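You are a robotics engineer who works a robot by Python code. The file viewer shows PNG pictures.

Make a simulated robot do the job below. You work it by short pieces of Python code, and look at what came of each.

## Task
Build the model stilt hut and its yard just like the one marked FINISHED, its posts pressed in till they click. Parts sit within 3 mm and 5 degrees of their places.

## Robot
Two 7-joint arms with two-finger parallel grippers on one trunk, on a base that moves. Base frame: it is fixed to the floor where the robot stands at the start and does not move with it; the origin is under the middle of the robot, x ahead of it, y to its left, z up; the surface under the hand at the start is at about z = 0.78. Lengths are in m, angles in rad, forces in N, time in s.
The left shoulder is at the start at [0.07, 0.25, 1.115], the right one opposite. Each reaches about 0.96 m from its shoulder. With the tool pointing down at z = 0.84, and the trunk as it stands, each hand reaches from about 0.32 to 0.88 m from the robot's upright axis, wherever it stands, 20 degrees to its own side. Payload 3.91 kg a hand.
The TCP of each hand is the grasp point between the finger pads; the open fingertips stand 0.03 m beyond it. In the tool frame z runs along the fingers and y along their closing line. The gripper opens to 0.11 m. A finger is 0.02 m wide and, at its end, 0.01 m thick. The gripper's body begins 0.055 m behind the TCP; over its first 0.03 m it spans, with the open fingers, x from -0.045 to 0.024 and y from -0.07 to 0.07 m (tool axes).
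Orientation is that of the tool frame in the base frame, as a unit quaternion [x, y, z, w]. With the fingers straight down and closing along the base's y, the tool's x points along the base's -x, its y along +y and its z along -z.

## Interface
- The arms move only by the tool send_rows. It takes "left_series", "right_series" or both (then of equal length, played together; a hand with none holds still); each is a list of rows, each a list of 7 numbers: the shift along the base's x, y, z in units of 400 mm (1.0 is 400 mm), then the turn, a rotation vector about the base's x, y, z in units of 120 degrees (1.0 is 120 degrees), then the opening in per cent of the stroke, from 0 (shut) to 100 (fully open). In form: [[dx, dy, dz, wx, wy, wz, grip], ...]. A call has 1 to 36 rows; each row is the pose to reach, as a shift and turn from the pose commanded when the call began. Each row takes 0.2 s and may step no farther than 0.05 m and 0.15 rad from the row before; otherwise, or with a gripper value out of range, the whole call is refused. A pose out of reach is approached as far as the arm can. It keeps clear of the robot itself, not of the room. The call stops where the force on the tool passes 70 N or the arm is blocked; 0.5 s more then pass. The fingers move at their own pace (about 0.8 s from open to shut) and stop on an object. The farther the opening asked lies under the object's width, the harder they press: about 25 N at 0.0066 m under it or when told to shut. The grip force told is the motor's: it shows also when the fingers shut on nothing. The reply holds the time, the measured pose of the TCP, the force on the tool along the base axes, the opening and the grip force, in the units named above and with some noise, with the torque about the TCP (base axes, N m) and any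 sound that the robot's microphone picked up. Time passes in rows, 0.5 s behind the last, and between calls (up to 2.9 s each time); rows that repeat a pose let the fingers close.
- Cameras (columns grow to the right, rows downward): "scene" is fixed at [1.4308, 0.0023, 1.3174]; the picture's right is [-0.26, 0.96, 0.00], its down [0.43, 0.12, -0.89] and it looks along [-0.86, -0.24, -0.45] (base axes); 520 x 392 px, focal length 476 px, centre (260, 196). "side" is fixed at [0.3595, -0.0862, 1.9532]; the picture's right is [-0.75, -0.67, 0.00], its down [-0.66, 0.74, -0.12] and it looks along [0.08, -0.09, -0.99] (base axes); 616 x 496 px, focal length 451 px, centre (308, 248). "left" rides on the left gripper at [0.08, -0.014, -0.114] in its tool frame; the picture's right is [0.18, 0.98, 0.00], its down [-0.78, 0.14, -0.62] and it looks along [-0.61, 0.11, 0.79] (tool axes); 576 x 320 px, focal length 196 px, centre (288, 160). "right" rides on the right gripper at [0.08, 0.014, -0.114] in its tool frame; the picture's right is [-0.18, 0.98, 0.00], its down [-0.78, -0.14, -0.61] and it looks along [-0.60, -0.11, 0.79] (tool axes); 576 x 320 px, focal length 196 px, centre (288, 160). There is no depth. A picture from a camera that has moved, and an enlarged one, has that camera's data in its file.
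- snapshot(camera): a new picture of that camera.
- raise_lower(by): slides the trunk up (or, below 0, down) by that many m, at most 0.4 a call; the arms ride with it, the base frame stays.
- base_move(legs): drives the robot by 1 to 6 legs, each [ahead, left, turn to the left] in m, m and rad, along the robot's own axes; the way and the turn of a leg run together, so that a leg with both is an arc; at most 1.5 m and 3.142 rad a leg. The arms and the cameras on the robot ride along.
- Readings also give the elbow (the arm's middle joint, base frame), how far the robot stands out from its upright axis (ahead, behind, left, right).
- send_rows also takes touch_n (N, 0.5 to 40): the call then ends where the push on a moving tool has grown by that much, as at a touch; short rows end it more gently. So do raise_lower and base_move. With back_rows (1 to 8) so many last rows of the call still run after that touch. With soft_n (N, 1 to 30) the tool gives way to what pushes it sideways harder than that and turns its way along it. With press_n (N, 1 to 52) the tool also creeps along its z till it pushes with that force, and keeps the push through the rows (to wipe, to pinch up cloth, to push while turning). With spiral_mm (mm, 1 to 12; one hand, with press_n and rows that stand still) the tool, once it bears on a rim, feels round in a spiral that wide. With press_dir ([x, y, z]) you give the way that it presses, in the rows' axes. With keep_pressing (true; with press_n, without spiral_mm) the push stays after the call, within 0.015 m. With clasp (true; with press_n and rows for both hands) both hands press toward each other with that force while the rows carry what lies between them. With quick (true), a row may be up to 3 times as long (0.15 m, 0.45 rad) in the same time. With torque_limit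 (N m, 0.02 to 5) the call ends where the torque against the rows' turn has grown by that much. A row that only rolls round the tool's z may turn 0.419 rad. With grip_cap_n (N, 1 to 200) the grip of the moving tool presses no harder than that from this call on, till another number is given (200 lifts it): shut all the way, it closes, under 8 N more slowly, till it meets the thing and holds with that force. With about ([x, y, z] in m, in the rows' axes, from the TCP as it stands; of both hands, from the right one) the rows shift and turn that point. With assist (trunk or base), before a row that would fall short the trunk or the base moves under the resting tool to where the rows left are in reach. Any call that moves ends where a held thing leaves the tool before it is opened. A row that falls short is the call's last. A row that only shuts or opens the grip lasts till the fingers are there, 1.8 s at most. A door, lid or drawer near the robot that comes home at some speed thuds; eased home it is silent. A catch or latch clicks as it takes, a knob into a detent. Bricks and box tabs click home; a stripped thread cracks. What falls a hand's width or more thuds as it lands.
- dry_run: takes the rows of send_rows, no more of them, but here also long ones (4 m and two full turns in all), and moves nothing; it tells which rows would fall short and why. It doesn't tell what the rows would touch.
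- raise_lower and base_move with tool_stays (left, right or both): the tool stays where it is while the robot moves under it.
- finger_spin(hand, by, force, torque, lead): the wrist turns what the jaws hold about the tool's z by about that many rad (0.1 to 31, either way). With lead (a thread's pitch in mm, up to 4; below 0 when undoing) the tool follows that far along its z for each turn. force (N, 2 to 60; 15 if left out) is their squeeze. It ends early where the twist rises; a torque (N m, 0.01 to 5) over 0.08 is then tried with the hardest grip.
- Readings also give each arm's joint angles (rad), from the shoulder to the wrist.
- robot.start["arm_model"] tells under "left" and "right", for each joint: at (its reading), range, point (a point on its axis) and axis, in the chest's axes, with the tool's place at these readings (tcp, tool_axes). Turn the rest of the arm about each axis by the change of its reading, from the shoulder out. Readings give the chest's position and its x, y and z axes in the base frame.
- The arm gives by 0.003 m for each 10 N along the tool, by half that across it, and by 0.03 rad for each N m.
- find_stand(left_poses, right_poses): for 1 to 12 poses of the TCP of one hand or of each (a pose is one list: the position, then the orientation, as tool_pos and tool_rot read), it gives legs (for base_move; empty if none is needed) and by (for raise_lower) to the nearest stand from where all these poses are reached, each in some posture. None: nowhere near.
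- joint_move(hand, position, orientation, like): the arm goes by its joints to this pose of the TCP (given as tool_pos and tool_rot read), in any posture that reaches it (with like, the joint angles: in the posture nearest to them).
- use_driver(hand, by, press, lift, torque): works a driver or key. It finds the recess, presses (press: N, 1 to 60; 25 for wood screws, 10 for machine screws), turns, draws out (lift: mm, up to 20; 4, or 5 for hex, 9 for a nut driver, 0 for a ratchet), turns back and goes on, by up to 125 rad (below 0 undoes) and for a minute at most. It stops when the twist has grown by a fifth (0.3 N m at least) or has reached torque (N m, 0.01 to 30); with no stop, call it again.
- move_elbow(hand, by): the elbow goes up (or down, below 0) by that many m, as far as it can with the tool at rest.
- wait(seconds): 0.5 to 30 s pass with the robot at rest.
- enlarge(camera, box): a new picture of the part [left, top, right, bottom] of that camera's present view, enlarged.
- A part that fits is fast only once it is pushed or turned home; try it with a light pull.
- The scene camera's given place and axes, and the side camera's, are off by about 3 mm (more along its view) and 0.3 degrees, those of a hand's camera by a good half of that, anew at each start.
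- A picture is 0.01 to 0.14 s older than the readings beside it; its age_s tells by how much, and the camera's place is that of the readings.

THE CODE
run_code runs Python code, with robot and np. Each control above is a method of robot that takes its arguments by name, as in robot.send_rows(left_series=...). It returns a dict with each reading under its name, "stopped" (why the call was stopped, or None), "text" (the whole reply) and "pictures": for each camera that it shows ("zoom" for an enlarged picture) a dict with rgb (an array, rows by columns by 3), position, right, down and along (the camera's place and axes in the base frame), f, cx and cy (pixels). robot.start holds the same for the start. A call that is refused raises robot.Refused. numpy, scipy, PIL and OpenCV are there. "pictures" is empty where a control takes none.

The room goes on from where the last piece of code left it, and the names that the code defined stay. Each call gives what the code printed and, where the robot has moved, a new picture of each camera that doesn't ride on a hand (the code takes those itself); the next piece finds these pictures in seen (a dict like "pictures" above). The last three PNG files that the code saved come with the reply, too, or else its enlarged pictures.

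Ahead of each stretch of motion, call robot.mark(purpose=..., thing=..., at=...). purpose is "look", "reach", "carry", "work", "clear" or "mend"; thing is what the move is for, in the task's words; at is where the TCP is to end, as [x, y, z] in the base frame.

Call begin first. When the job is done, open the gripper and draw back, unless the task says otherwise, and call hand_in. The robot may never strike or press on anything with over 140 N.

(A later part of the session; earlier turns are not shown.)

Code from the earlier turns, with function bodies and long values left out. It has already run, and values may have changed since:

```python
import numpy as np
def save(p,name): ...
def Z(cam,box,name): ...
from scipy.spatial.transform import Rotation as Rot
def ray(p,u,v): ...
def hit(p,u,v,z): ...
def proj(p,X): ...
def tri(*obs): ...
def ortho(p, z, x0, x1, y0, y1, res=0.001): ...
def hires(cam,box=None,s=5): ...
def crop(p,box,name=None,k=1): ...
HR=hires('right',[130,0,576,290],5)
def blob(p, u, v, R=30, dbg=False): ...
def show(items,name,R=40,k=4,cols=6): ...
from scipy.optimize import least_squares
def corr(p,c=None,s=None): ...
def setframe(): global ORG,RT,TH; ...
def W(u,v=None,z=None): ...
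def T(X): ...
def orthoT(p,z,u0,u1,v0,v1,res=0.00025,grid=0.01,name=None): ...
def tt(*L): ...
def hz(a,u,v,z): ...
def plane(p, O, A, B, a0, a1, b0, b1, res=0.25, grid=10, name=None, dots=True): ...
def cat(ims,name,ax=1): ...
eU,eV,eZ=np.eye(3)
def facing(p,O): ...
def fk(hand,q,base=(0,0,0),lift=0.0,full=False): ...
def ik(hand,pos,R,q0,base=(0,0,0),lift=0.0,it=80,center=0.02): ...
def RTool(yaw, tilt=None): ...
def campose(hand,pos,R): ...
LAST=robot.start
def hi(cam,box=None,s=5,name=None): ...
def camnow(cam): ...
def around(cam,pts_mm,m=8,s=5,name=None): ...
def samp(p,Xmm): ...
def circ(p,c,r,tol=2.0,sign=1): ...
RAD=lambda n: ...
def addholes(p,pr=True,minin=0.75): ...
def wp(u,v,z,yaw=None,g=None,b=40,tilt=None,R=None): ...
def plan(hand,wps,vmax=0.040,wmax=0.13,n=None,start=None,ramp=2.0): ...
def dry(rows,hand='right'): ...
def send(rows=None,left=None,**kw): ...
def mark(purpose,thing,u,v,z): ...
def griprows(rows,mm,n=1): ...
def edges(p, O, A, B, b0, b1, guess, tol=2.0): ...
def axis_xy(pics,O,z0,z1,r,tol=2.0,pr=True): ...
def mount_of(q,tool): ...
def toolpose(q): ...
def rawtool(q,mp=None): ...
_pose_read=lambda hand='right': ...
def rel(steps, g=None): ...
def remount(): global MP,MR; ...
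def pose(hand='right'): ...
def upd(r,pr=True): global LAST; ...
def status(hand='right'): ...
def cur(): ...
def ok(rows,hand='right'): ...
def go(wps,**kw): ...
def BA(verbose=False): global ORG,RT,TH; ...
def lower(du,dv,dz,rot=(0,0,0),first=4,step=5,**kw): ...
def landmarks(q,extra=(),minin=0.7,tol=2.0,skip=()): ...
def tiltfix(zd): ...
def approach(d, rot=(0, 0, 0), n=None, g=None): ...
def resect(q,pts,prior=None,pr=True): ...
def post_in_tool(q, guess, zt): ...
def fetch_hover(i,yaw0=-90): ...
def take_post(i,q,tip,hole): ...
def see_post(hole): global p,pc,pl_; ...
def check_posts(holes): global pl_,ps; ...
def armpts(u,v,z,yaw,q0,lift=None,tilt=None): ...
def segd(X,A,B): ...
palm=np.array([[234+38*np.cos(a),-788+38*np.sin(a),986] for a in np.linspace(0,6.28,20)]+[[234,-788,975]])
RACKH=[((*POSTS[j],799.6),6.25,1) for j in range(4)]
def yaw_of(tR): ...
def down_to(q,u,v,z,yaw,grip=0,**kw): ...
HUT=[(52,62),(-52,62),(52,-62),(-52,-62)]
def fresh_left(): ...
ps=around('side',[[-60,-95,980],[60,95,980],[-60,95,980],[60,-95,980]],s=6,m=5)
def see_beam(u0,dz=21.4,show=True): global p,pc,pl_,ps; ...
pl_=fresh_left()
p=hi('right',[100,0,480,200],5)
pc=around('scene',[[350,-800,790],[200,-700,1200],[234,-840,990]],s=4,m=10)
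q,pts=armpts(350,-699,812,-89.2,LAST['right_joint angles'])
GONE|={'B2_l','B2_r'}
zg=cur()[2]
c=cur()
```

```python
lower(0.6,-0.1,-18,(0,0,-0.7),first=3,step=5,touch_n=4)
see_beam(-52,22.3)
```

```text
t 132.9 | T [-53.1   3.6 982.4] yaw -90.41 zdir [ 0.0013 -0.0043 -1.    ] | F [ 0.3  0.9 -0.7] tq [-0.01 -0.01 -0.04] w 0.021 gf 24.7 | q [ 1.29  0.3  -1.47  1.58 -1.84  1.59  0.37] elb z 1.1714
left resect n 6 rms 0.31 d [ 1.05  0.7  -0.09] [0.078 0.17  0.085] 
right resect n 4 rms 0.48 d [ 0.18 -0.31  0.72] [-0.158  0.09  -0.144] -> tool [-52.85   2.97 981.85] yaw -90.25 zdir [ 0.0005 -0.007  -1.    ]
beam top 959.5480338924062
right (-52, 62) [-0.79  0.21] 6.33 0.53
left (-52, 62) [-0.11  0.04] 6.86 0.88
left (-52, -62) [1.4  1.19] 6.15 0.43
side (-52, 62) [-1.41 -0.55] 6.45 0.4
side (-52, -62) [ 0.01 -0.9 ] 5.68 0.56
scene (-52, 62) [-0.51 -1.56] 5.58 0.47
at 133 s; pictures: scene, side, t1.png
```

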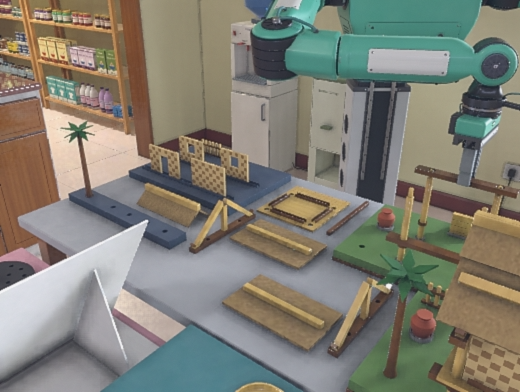

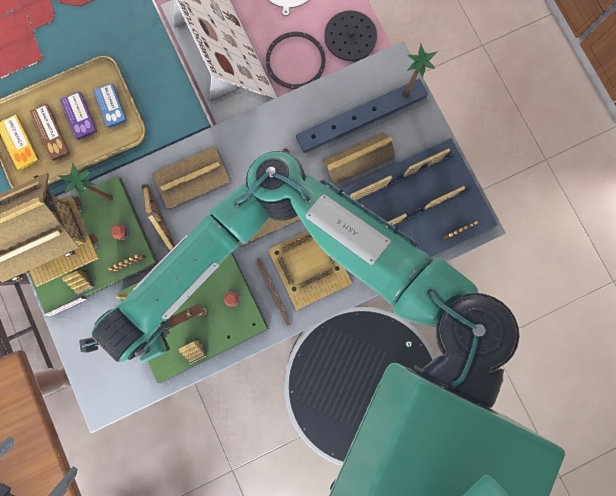

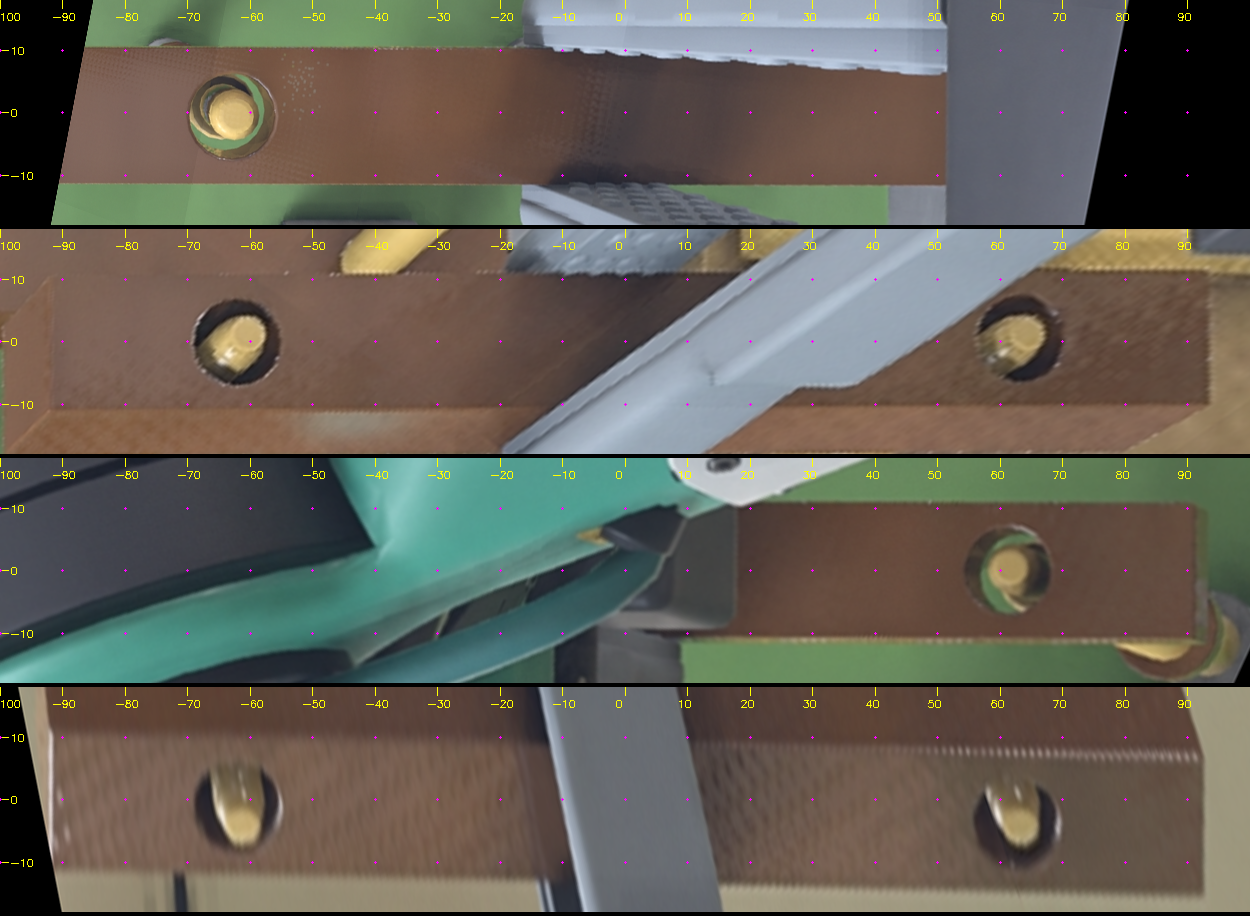

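```python
zs=[-2,-4.5,-7,-10,-14]+list(np.arange(-21,-104,-8))+[-106]
send(rel([(0.3,-0.3,z,0.4,0,0) for z in zs]),touch_n=4.5)
pl_=fresh_left();plane(pl_,[-63,0,0],-eV,eZ,-100,100,820,980,0.2,10,'t2')
```

```text
t 138.3 | T [-53.3   3.4 878.8] yaw -90.51 zdir [ 0.0033  0.0072 -1.    ] | F [ 0.4  0.5 -0.2] tq [-0.08  0.    0.  ] w 0.021 gf 25.1 | q [ 1.17  0.27 -1.55  1.47 -1.96  1.44  0.32] elb z 1.1242
   >> stopped in row 17 (right hand): the force on the tool changed by as much as was asked; the commanded pose now lies on the row's line, as far along as the tool got
left resect n 7 rms 0.31 d [1.4  0.41 0.01] [0.067 0.141 0.055]
at 138 s; pictures: scene, side, t2.png
```

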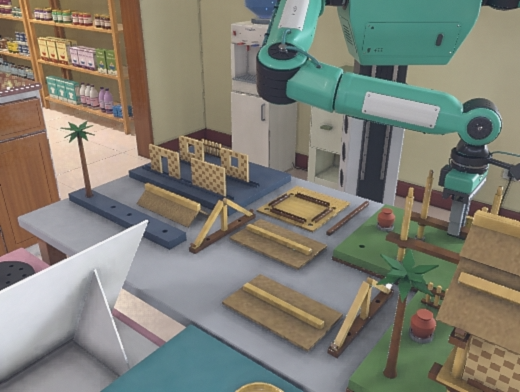

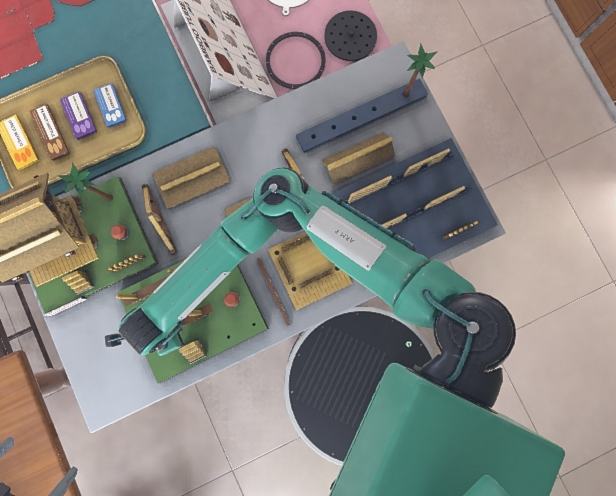

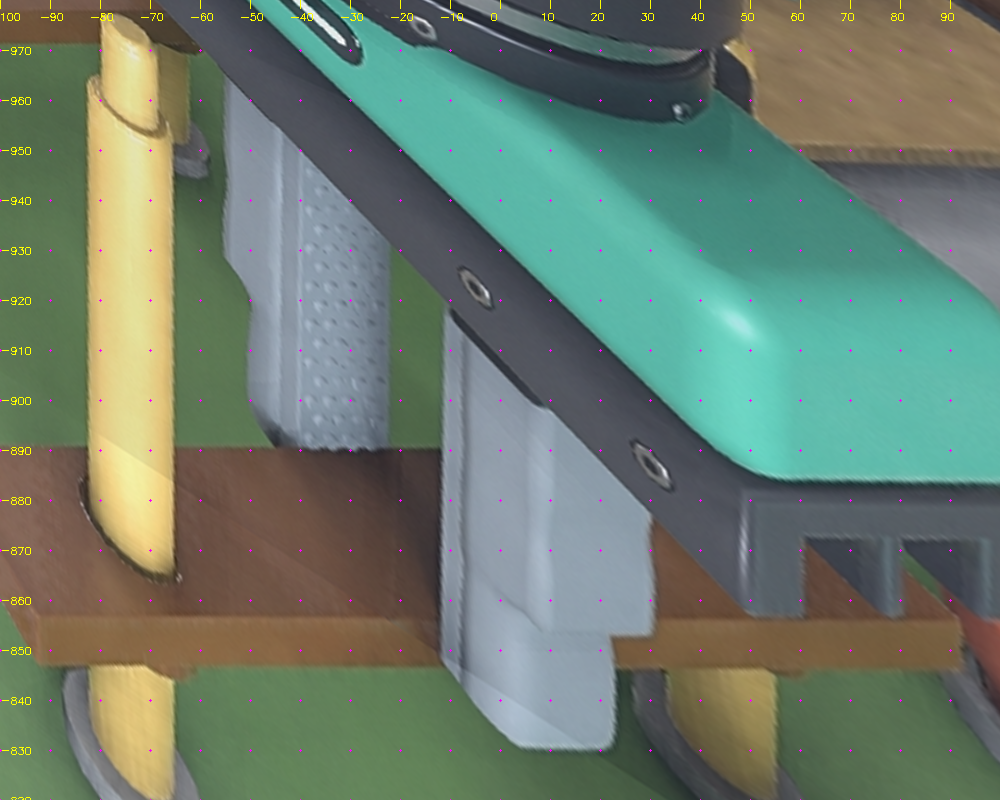

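```python
c=cur();mark('clear','floor beam',c[0],c[1],1010)
send(rel([(0,0,0)],38))
mark('reach','floor',-100.6,-348,817)
go([wp(c[0],c[1],1030,-90,b=25),wp(-62,-170,1010,-90.3,b=70),wp(-100.6,-348,900,-91,b=40),wp(-100.6,-348,850,-91)])
p=hi('right',[100,0,576,200],5)
resect(p,landmarks(p,minin=0.6,tol=3,extra=RACKH))
save(crop(p,[0,0,2380,1000],None,0.5),'t1.png')
pc=around('scene',[[-110,-280,780],[10,-420,800],[10,-280,780],[-110,-420,800]],s=6,m=5)
cat([plane(pc,[3.4,-353+48,0],-eU,eZ,-15,15,778,802,0.06,2),plane(pc,[-100.6,-351.1+48,0],-eU,eZ,-15,15,778,802,0.06,2)],'t2')
```

```text
t 138.9 | T [-52.6   4.6 879.6] yaw -90.41 zdir [ 0.0025  0.0063 -1.    ] | F [0.6 0.1 0.4] tq [ 0.    0.   -0.01] w 0.038 gf 0.0 | q [ 1.17  0.27 -1.55  1.47 -1.96  1.44  0.32] elb z 1.1252
t 143.3 | T [-101.3 -350.7  850.3] yaw -91.02 zdir [-0.0037  0.0027 -1.    ] | F [ 0.2 -0.6  0. ] tq [-0.01 -0.   -0.04] w 0.038 gf 0.0 | q [ 0.89  1.08 -1.67  2.32 -2.3   1.31  0.47] elb z 1.1481
right resect n 5 rms 0.18 d [ 0.37 -0.37 -0.35] [-0.031  0.077 -0.052] -> tool [-100.62 -350.4   850.4 ] yaw -90.93 zdir [-0.0033  0.002  -1.    ]
at 143 s; pictures: scene, side, t1.png, t2.png
```

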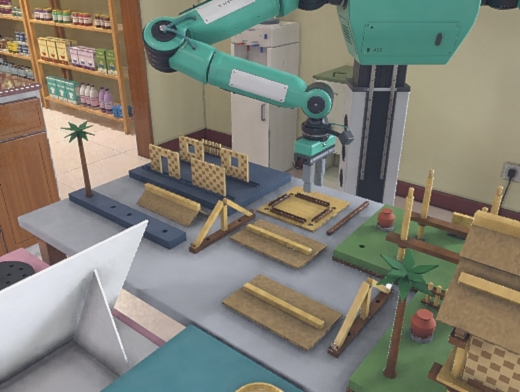

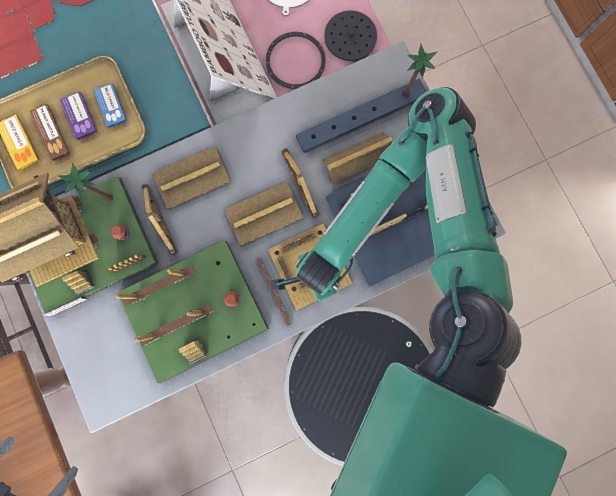

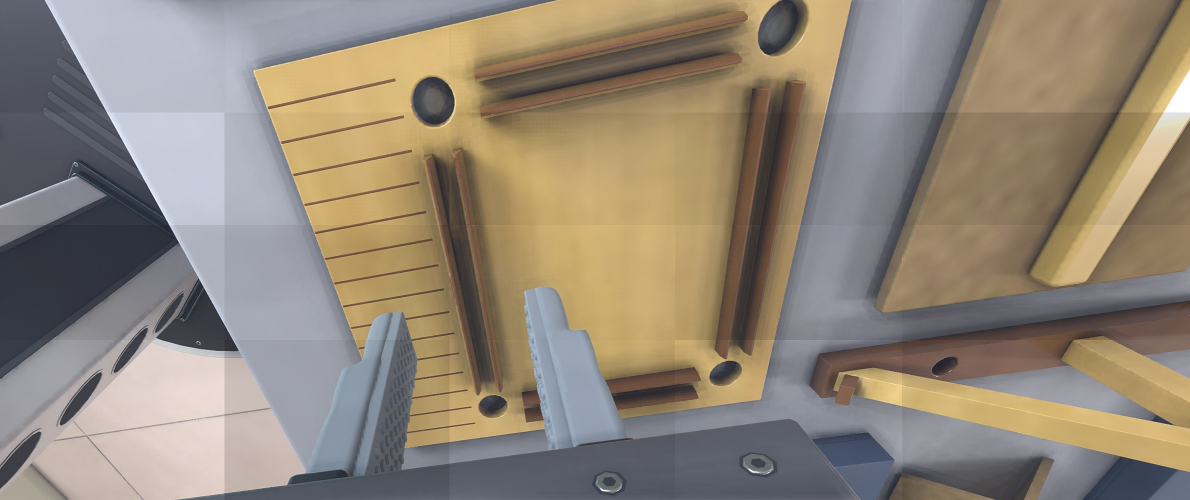

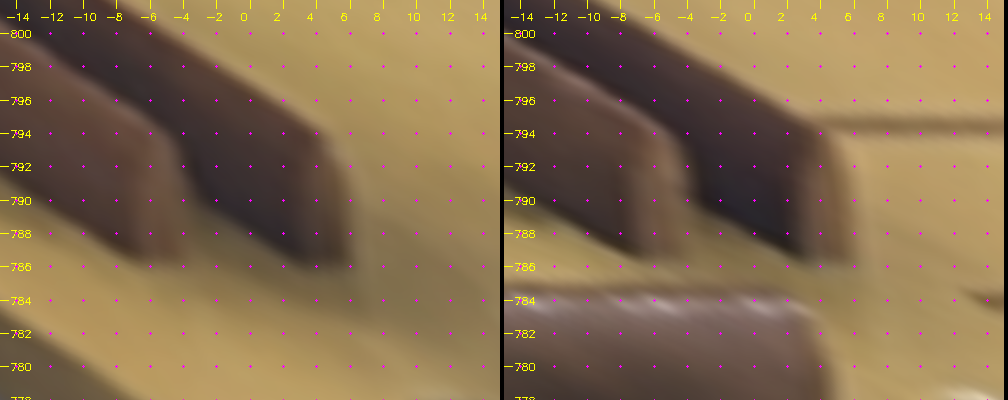

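```python
tp,tR=toolpose(p);du,dv=-100.6-tp[0],-348-tp[1];rot=(*tiltfix([-0.0035,0.0023]),-0.08)
dz=815.6-tp[2]
send(rel([(du*0.5,dv*0.5,-6,*np.array(rot)*0.5),(du,dv,-14,*rot),(du,dv,-22,*rot),(du,dv,dz+6,*rot),(du,dv,dz+3,*rot),(du,dv,dz+1,*rot),(du,dv,dz-0.5,*rot),(du,dv,dz-2,*rot)],24),touch_n=2.5)
p=hi('right',[100,0,576,200],5)
resect(p,landmarks(p,minin=0.6,tol=3,extra=RACKH));save(crop(p,[300,0,1500,1000],None,1),'t1.png')
```

```text
t 145.9 | T [-100.  -346.3  817.4] yaw -90.97 zdir [ 0.003  -0.0052 -1.    ] | F [-0.2  0.1 -0.9] tq [ 0.03  0.01 -0.01] w 0.024 gf 0.0 | q [ 0.84  1.03 -1.68  2.24 -2.35  1.28  0.47] elb z 1.1307
   >> stopped in row 8 (right hand): the force on the tool changed by as much as was asked; the commanded pose now lies on the row's line, as far along as the tool got
right resect n 3 rms 0.15 d [-0.36 -0.85  1.26] [-0.005 -0.069 -0.071] -> tool [-100.54 -346.29  815.89] yaw -90.96 zdir [ 0.0013 -0.0049 -1.    ]
at 146 s; pictures: scene, side, t1.png
```

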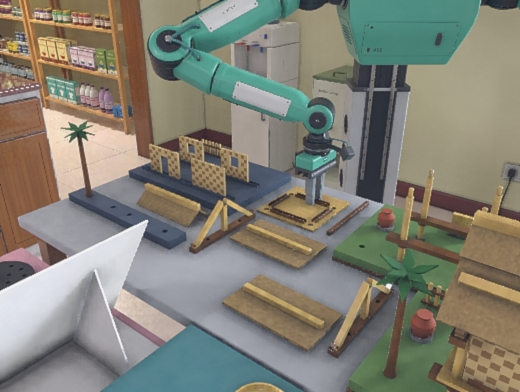

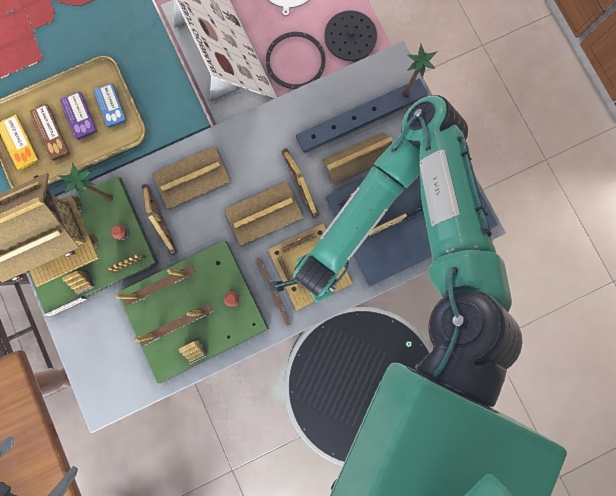

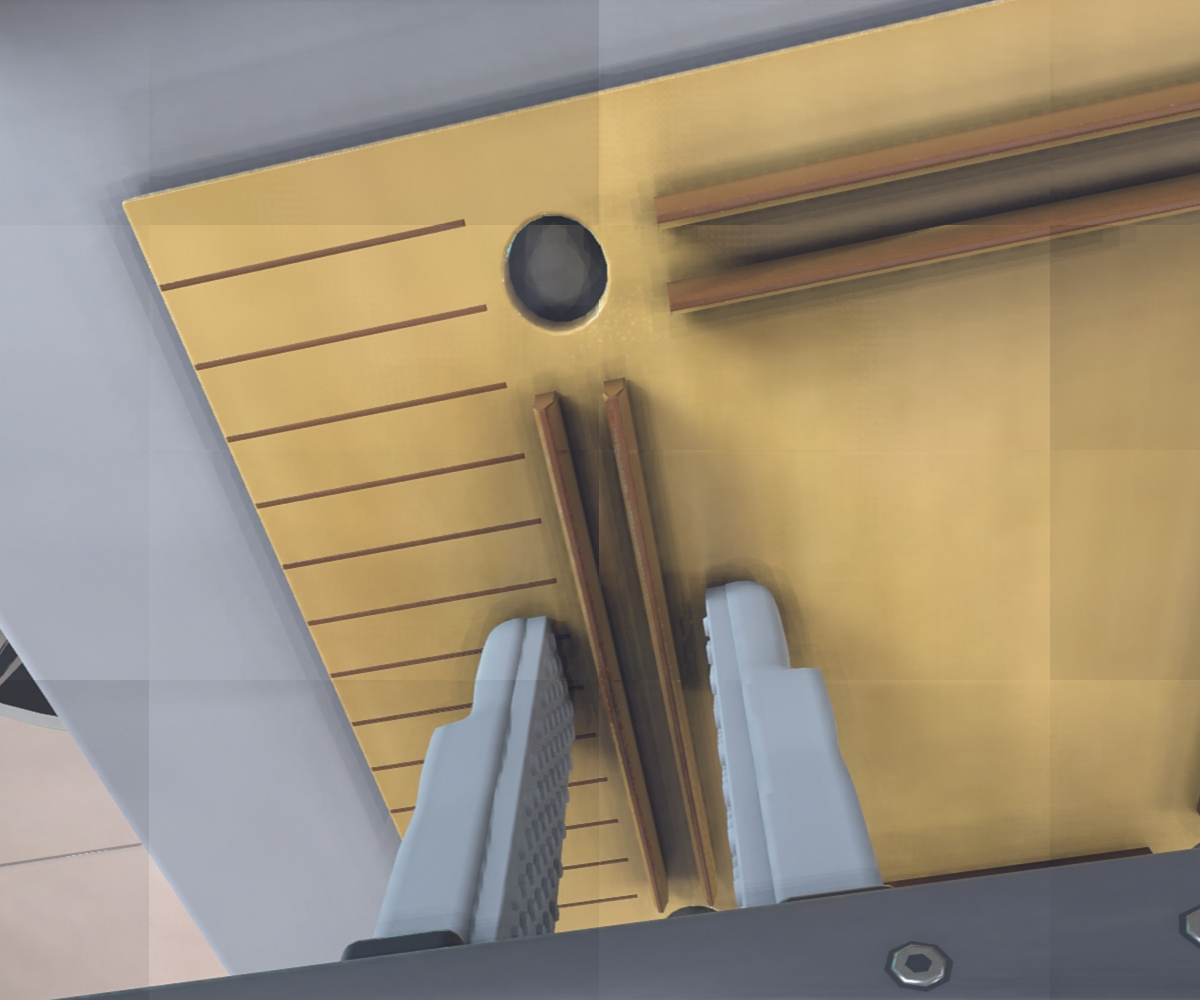

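```python
send(rel([(0,0,0)],0))
assert LAST['right_width']>0.008
mark('carry','floor',-52,4,892)
send(rel([(0,0,2),(0,0,6),(0,0,10),(0,0,12),(0,0,12),(0,0,12)]))
FN=['F_bl','F_br','F_fl','F_fr'];GONE|=set(FN)
p=hi('right',[100,0,576,200],5);resect(p,landmarks(p,minin=0.6,tol=3,extra=RACKH))
pc=around('scene',[[-160,-265,780],[25,-440,820],[25,-265,780],[-160,-440,820]],s=6,m=5)
A=np.array([np.cos(np.radians(-1.02)),np.sin(np.radians(-1.02)),0]);N=np.cross(eZ,A);O=np.array([-100.6,-351.1,0])
cat([plane(pc,O+80*N,-A,eZ,-130,60,775,810,0.16,5),plane(pc,O+122*A,N,eZ,-90,90,775,810,0.16,5)],'t1',0)
```

```text
t 146.4 | T [-100.6 -346.   815.6] yaw -91.00 zdir [ 0.     -0.0061 -1.    ] | F [0.5 0.9 0.9] tq [ 0.03 -0.02  0.01] w 0.0122 gf 24.8 | q [ 0.84  1.03 -1.68  2.24 -2.35  1.28  0.47] elb z 1.1315
t 147.7 | T [ -99.4 -347.4  827.9] yaw -91.00 zdir [-0.0023 -0.0065 -1.    ] | F [-0.5  0.7 -1.1] tq [-0.    0.03 -0.02] w 0.0122 gf 24.6 | q [ 0.86  1.04 -1.67  2.27 -2.33  1.3   0.47] elb z 1.1328
right resect n 1 rms 0.01 d [-0.18 -0.38  0.19] [ 0.105 -0.107 -0.109] -> tool [ -99.75 -346.96  827.33] yaw -90.98 zdir [-0.0045 -0.0042 -1.    ]
at 148 s; pictures: scene, side, t1.png
```

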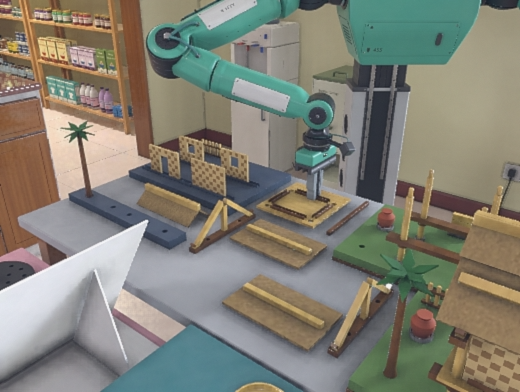

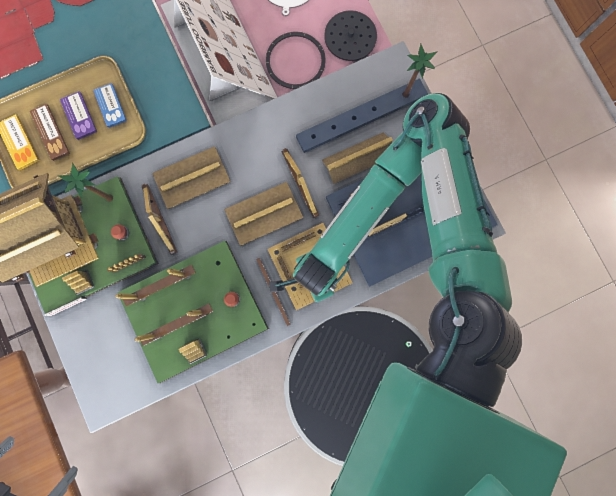

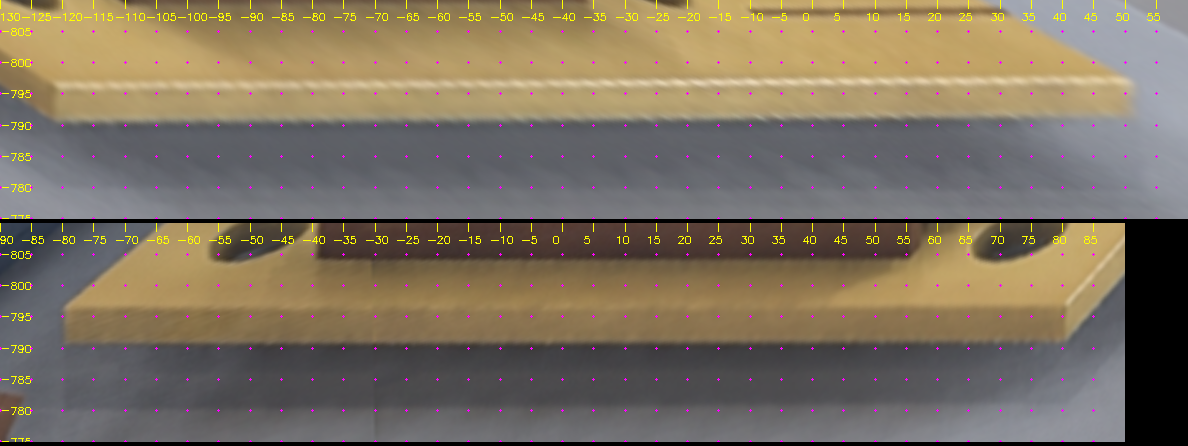

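```python
c=cur();TL=[-0.3,0,0]
go([wp(c[0],c[1],880,-91,tilt=TL,b=30),wp(-78,-255,1012,-90.6,tilt=TL,b=50),wp(-52,4.8,1025,-90,tilt=TL,b=18),wp(-52,4.8,1003,-90,tilt=TL)],vmax=0.028,ramp=3)
def see_floor(dz=30.3):
    global p,pl_,ps,pc
    p=hi('right',[0,0,576,200],5)
    pl_=around('left',[[-160,-185,805],[90,115,805],[-160,115,805],[70,92,990],[-105,92,990],[70,-92,990],[-105,-92,990]],s=6)
    resect(pl_,landmarks(pl_,tol=3,minin=0.6,extra=[((*h,961),2.7,0) for h in HUT]))
    ps=around('side',[[-110,-95,980],[80,95,980],[-110,95,980],[80,-95,980]],s=6,m=5)
    pc=around('scene',[[75,-95,930],[75,95,930],[75,95,1000],[-110,-95,1000],[-110,95,1000]],s=6,m=5)
    resect(p,landmarks(p,minin=0.6,tol=2,extra=[((*h,961),2.7,0) for h in HUT]))
    zt=toolpose(p)[0][2]-dz;print('top',zt)
    for q in(p,pl_,ps,pc):
        for h in HUT:
            f=circ(q,[*h,zt],6.75,3,0)
            if f is not None and f[2]>0.4: print(q['cam'],h,(f[0][:2]-h).round(2),round(f[1],2),round(f[2],2))
    cat([np.hstack([plane(q,[*h,zt],-eV,eU,-13,13,-11,11,0.09,2) for h in HUT]) for q in(p,pl_,ps,pc)],'t1',0)
see_floor()
```

```text
t 153.0 | T [ -53.3    4.4 1001.4] yaw -89.93 zdir [ 0.0049 -0.0032 -1.    ] | F [ 0.6 -0.7 -1. ] tq [0.01 0.08 0.01] w 0.0122 gf 24.9 | q [ 1.3   0.29 -1.44  1.59 -1.83  1.63  0.36] elb z 1.1799
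left resect n 5 rms 0.31 d [ 0.94  0.59 -0.06] [0.067 0.179 0.079] 
right resect n 2 rms 0.01 d [0.18 0.12 0.04] [ 0.014  0.098 -0.043] -> tool [ -52.93    4.25 1001.44] yaw -89.84 zdir [ 0.0058 -0.0032 -1.    ]
top 971.1447291192779
right (52, 62) [-0.17  0.37] 6.86 0.86
right (-52, 62) [-1.05  0.35] 6.88 0.83
left (52, 62) [ 2.04 -2.1 ] 6.91 0.65
left (-52, 62) [ 0.6 -1.8] 6.89 0.79
left (52, -62) [ 1.78 -2.74] 6.95 0.49
left (-52, -62) [ 0.55 -2.06] 6.81 0.68
side (52, 62) [0.12 0.86] 6.87 0.78
side (-52, -62) [-0.06  0.45] 6.8 0.99
scene (52, 62) [-5.92 -0.84] 6.8 0.85
scene (52, -62) [-4.69 -1.31] 6.66 0.81
scene (-52, -62) [-4.33 -1.15] 6.87 0.6
at 153 s; pictures: scene, side, t1.png
```

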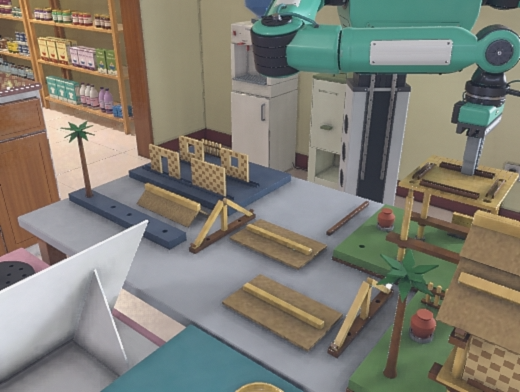

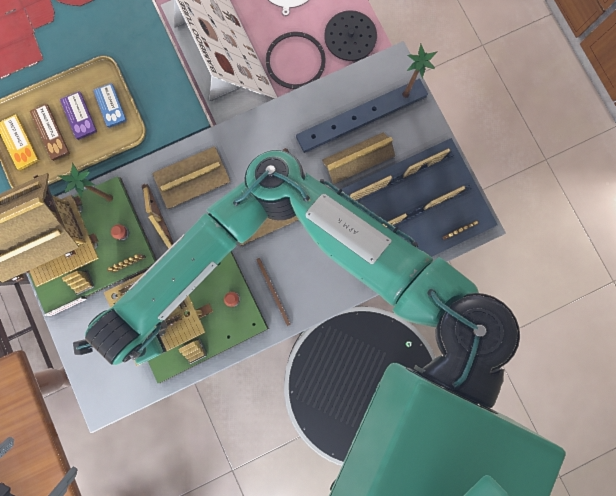

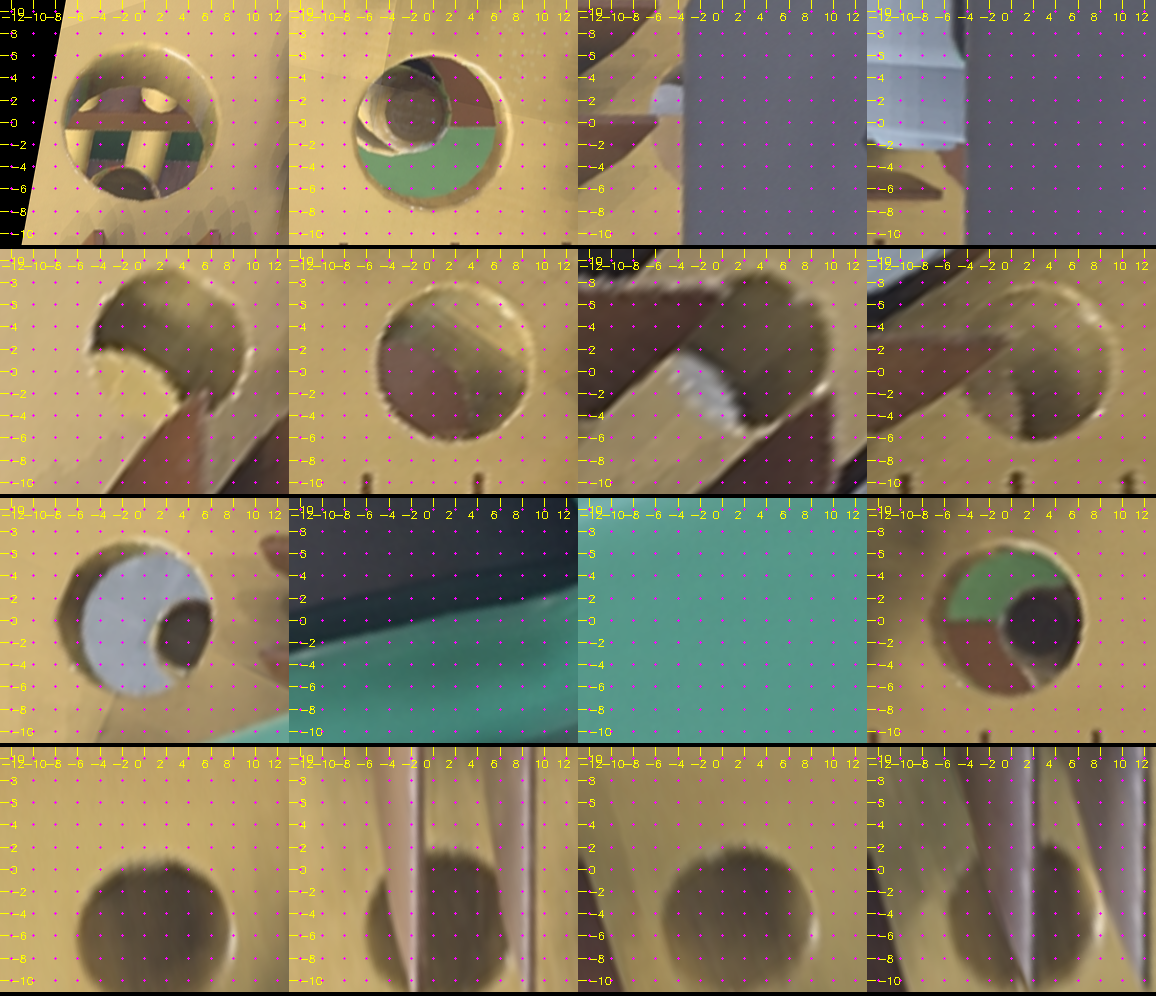

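```python
def fit_holes(pics,model,x0,r,tol=3,minin=0.5,w=None,it=2):
    # model: hole centres about the part's origin (mm); x0 = [u,v,z,ru,rv,rz(deg)]
    model=np.array(model,float);x=np.array(x0,float)
    place=lambda x:Rot.from_rotvec(np.radians(x[3:])).apply(model)+x[:3]
    for k in range(it):
        ob=[]
        for q in pics:
            for i,X in enumerate(place(x)):
                f=circ(q,X,r,tol if k==0 else 1.2,0)
                if f is not None and f[2]>minin and abs(f[1]-r)<0.35: ob.append((corr(q),i,proj(corr(q),W(f[0]/1000)),q['cam']))
        wt=w or {'right':0.35,'left':1,'side':1.5,'scene':1.5}
        s=least_squares(lambda y:np.r_[np.concatenate([(proj(c,W(place(y)[i]/1000))-uv)*wt[n] for c,i,uv,n in ob]),(y-x0)/np.array([10,10,10,3,3,3])],x,loss='soft_l1');x=s.x
    print('fit',x.round(2),'| used',[(n,i) for c,i,uv,n in ob],'res',s.fun[:-6].round(1))
    return x
FM=[(*h,0) for h in HUT]
x=fit_holes([p,pl_,ps,pc],FM,[0,0,972.8,0,0,0],6.8)
```

```text
fit [ -0.58   0.01 973.01   0.15  -0.24   0.09] | used [('right', 0), ('right', 1), ('left', 0), ('left', 1), ('left', 2), ('left', 3), ('side', 0), ('side', 3), ('scene', 0), ('scene', 1), ('scene', 2), ('scene', 3)] res [ 2.3  1.7  0.9  2.   0.3  0.2  0.5  0.5  0.   0.3  0.2  0.4  0.3  1.4  1.1  0.8  0.5  0.7  0.2  0.1  0.3 -0.  -0.1  0.2]
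at 153 s; pictures: none, as the robot has not moved
```

```python
lower(0.9,0.1,-19,(-0.1,0.15,-0.1),first=3,step=5,touch_n=4)
see_floor(28.6)
x=fit_holes([pl_,ps,pc],FM,[0,0,cur()[2]-28.5,0,0,0],6.8,minin=0.4)
```

```text
t 154.4 | T [-51.8   6.2 984. ] yaw -90.04 zdir [ 0.0055 -0.0032 -1.    ] | F [ 0.5 -0.2 -0.9] tq [-0.    0.06  0.  ] w 0.0122 gf 24.9 | q [ 1.28  0.29 -1.45  1.57 -1.86  1.6   0.36] elb z 1.174
left resect n 6 rms 0.49 d [ 1.41  0.22 -0.49] [-0.001  0.127  0.118] 
right resect n 2 rms 0.07 d [0.4  1.93 1.41] [ 0.054 -0.003 -0.32 ] -> tool [-51.81   3.94 984.02] yaw -89.79 zdir [ 0.0022 -0.0017 -1.    ]
top 955.4192516526219
right (52, 62) [-0.38  0.45] 6.87 0.72
right (-52, 62) [1.18 0.61] 5.83 0.56
left (52, 62) [-0.98  1.61] 6.92 0.69
left (-52, 62) [-1.24  2.26] 6.84 0.74
left (52, -62) [-1.17  1.91] 6.81 0.44
left (-52, -62) [0.04 2.89] 5.85 0.47
side (52, 62) [ 0.03 -0.56] 6.19 0.64
side (-52, 62) [-1.52 -1.06] 6.46 0.4
side (52, -62) [1.9  1.48] 7.29 0.42
side (-52, -62) [0.31 0.45] 6.87 0.9
scene (-52, 62) [ 3.42 -0.8 ] 6.13 0.4
scene (52, -62) [2.59 1.32] 6.76 0.65
fit [  0.24   0.71 954.18   0.1   -0.31  -0.03] | used [('left', 0), ('left', 1), ('left', 2), ('left', 3), ('side', 3), ('scene', 1), ('scene', 2), ('scene', 3)] res [ 0.   0.4  0.2  0.8  0.3 -0.   0.1  0.3  0.8  0.7  0.1  0.6  0.6  0.2 -0.5 -0.3]
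at 154 s; pictures: scene, side, t1.png
```

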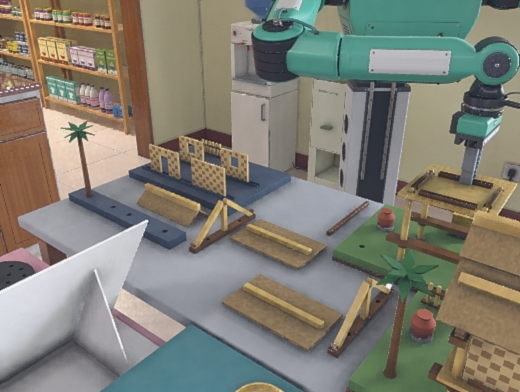

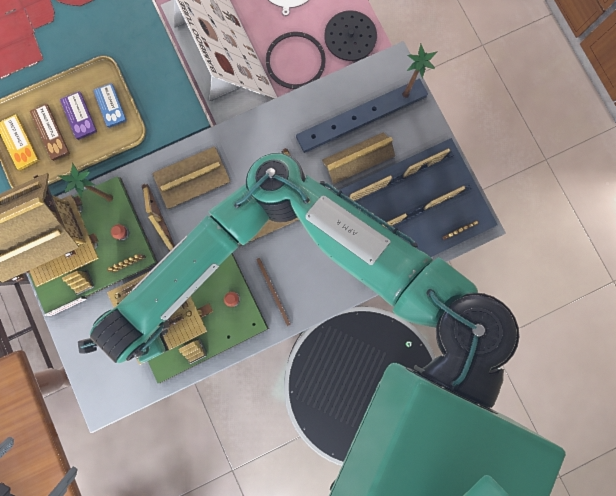

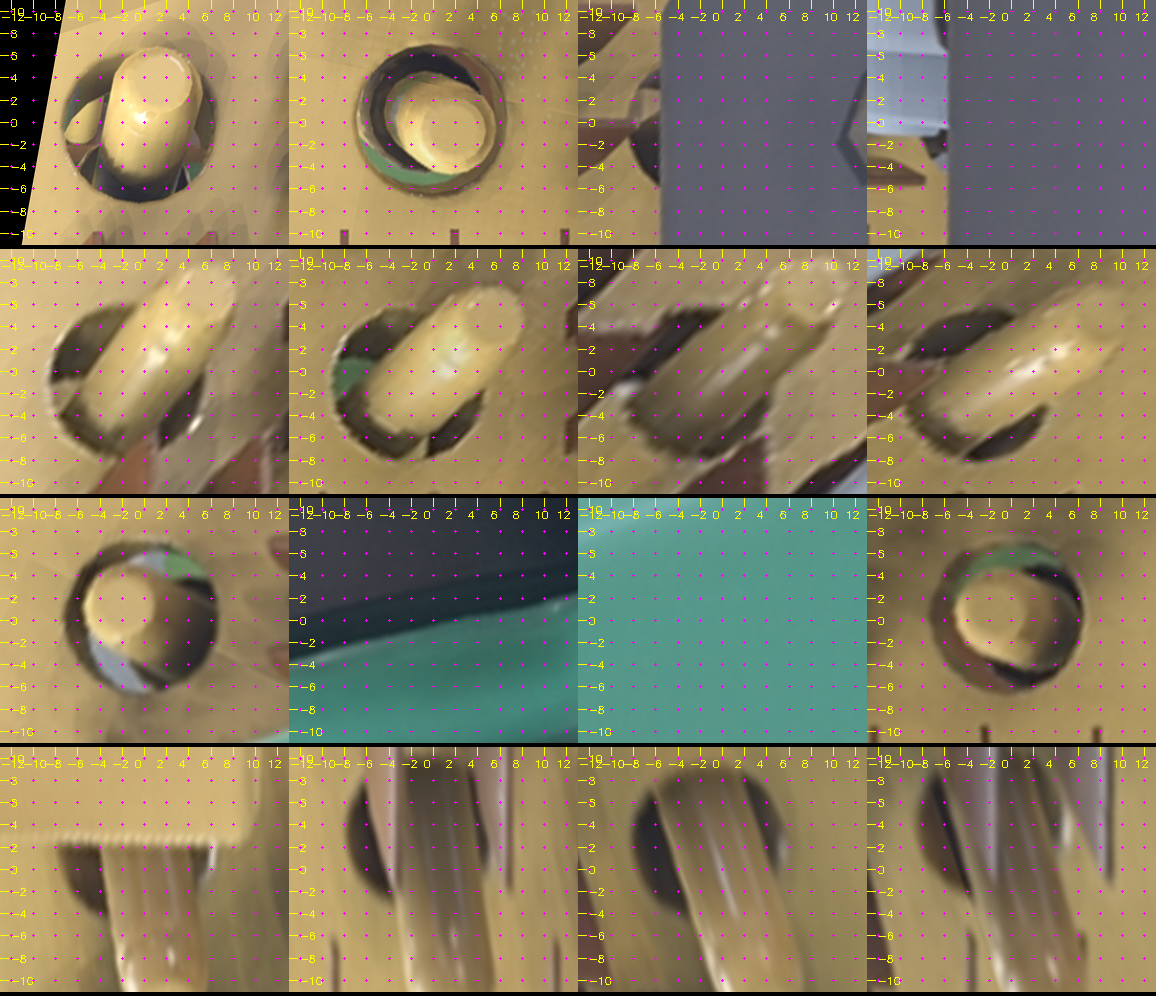

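```python
zs=[-1,-2.5,-4.5,-7,-10,-14]+list(np.arange(-21,-90,-8))+[-90,-94]
send(rel([(-0.15,-0.7,z) for z in zs]),touch_n=4)
pl_=fresh_left();plane(pl_,[0,80,0],eU,eZ,-150,90,820,980,0.22,10,'t2')
```

```text
t 159.5 | T [-50.8   4.6 892.6] yaw -90.22 zdir [ 0.0009 -0.0036 -1.    ] | F [-0.6  0.2  0.5] tq [0.03 0.07 0.01] w 0.0122 gf 24.9 | q [ 1.17  0.27 -1.52  1.48 -1.95  1.48  0.32] elb z 1.125
   >> stopped in row 17 (right hand): the force on the tool changed by as much as was asked; the commanded pose now lies on the row's line, as far along as the tool got
left resect n 5 rms 0.25 d [0.5  0.29 0.1 ] [0.053 0.229 0.065]
at 160 s; pictures: scene, side, t2.png
```

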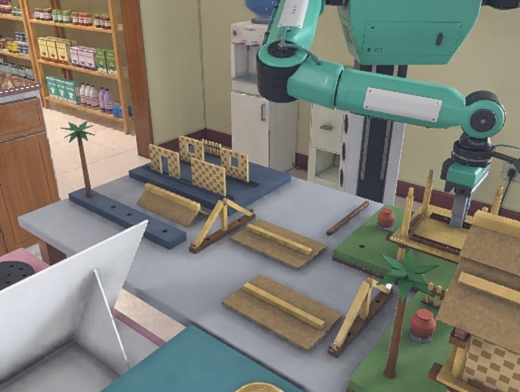

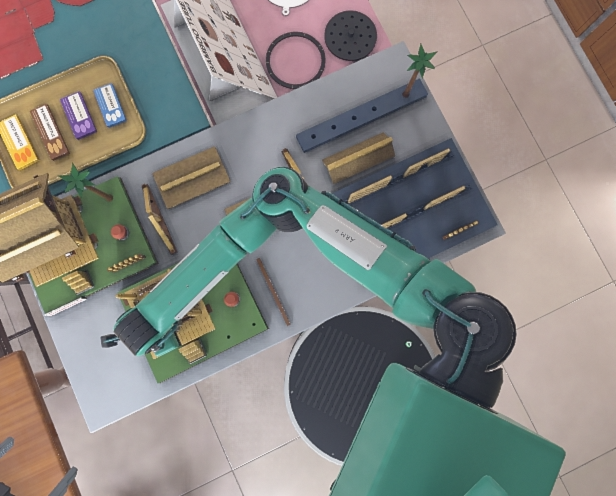

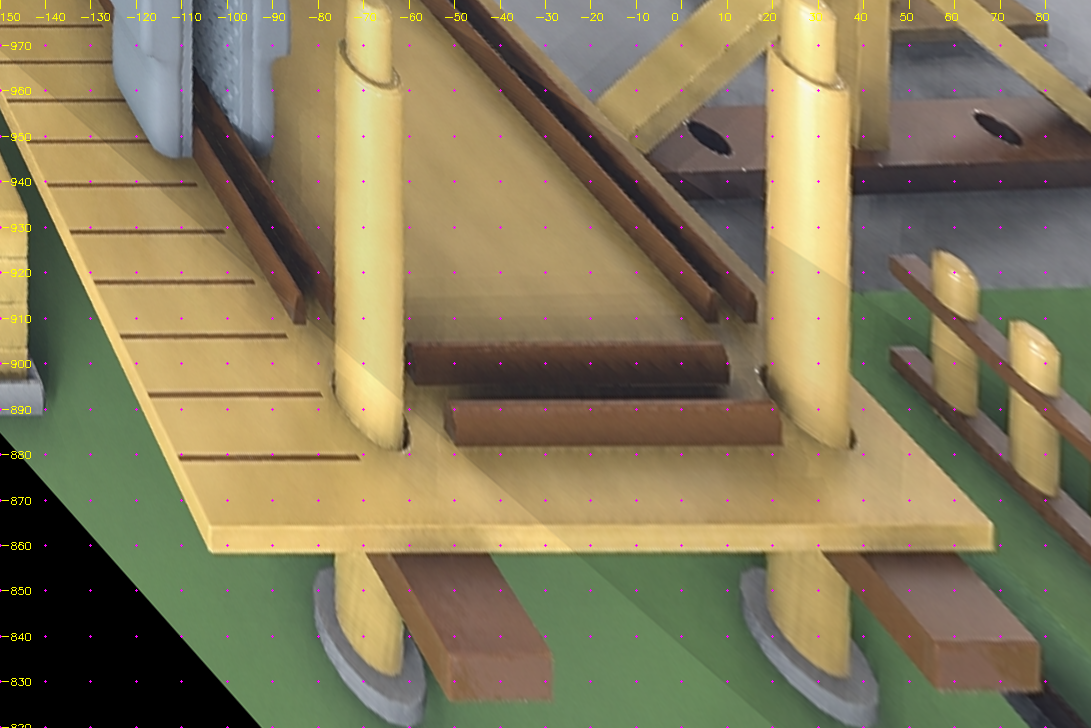

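```python
am=np.radians(-0.9);Am=np.array([np.cos(am),np.sin(am),0]);Nm=np.cross(eZ,Am);OM=np.array([279.7,180.3,0])
ar=np.radians(-0.95);Ar=np.array([np.cos(ar),np.sin(ar),0]);Nr=np.cross(eZ,Ar)
pcr=around('scene',[[45,-510,795],[45,-790,885],[-65,-510,795],[-65,-790,885]],s=6,m=5)
pcm=hi('scene',[430,300,520,392],6)
HLm=hi('left',[250,100,576,320],5)
row1=np.hstack([plane(pcr,[40.7,-569.8,0],Nr,eZ,-60,60,795,885,0.3,10),plane(pcr,[38,-730,0],Nr,eZ,-60,60,795,885,0.3,10),plane(pcr,[-59,-568,0],Nr,eZ,-50,50,795,885,0.3,10)])
row2=np.hstack([plane(pcm,OM+55*Am,Nm,eZ,-60,60,857,947,0.3,10),plane(HR,OM-55*Am,Nm,eZ,-60,60,857,947,0.3,10),plane(HR,OM-65*Nm,Am,eZ,-50,50,857,947,0.3,10)])
row3=np.hstack([plane(HR,[34.5,-569.8,0],Nr,eZ,-60,60,795,885,0.3,10),plane(HR,[32,-730,0],Nr,eZ,-60,60,795,885,0.3,10),plane(pcr,[-62,-729,0],Nr,eZ,-50,50,795,885,0.3,10)])
cat([row1,row2,row3],'t1',0);save(crop(HLm,[0,0,1630,1100],None,0.7),'t2.png')
```

```text
at 160 s; pictures: t1.png, t2.png
```

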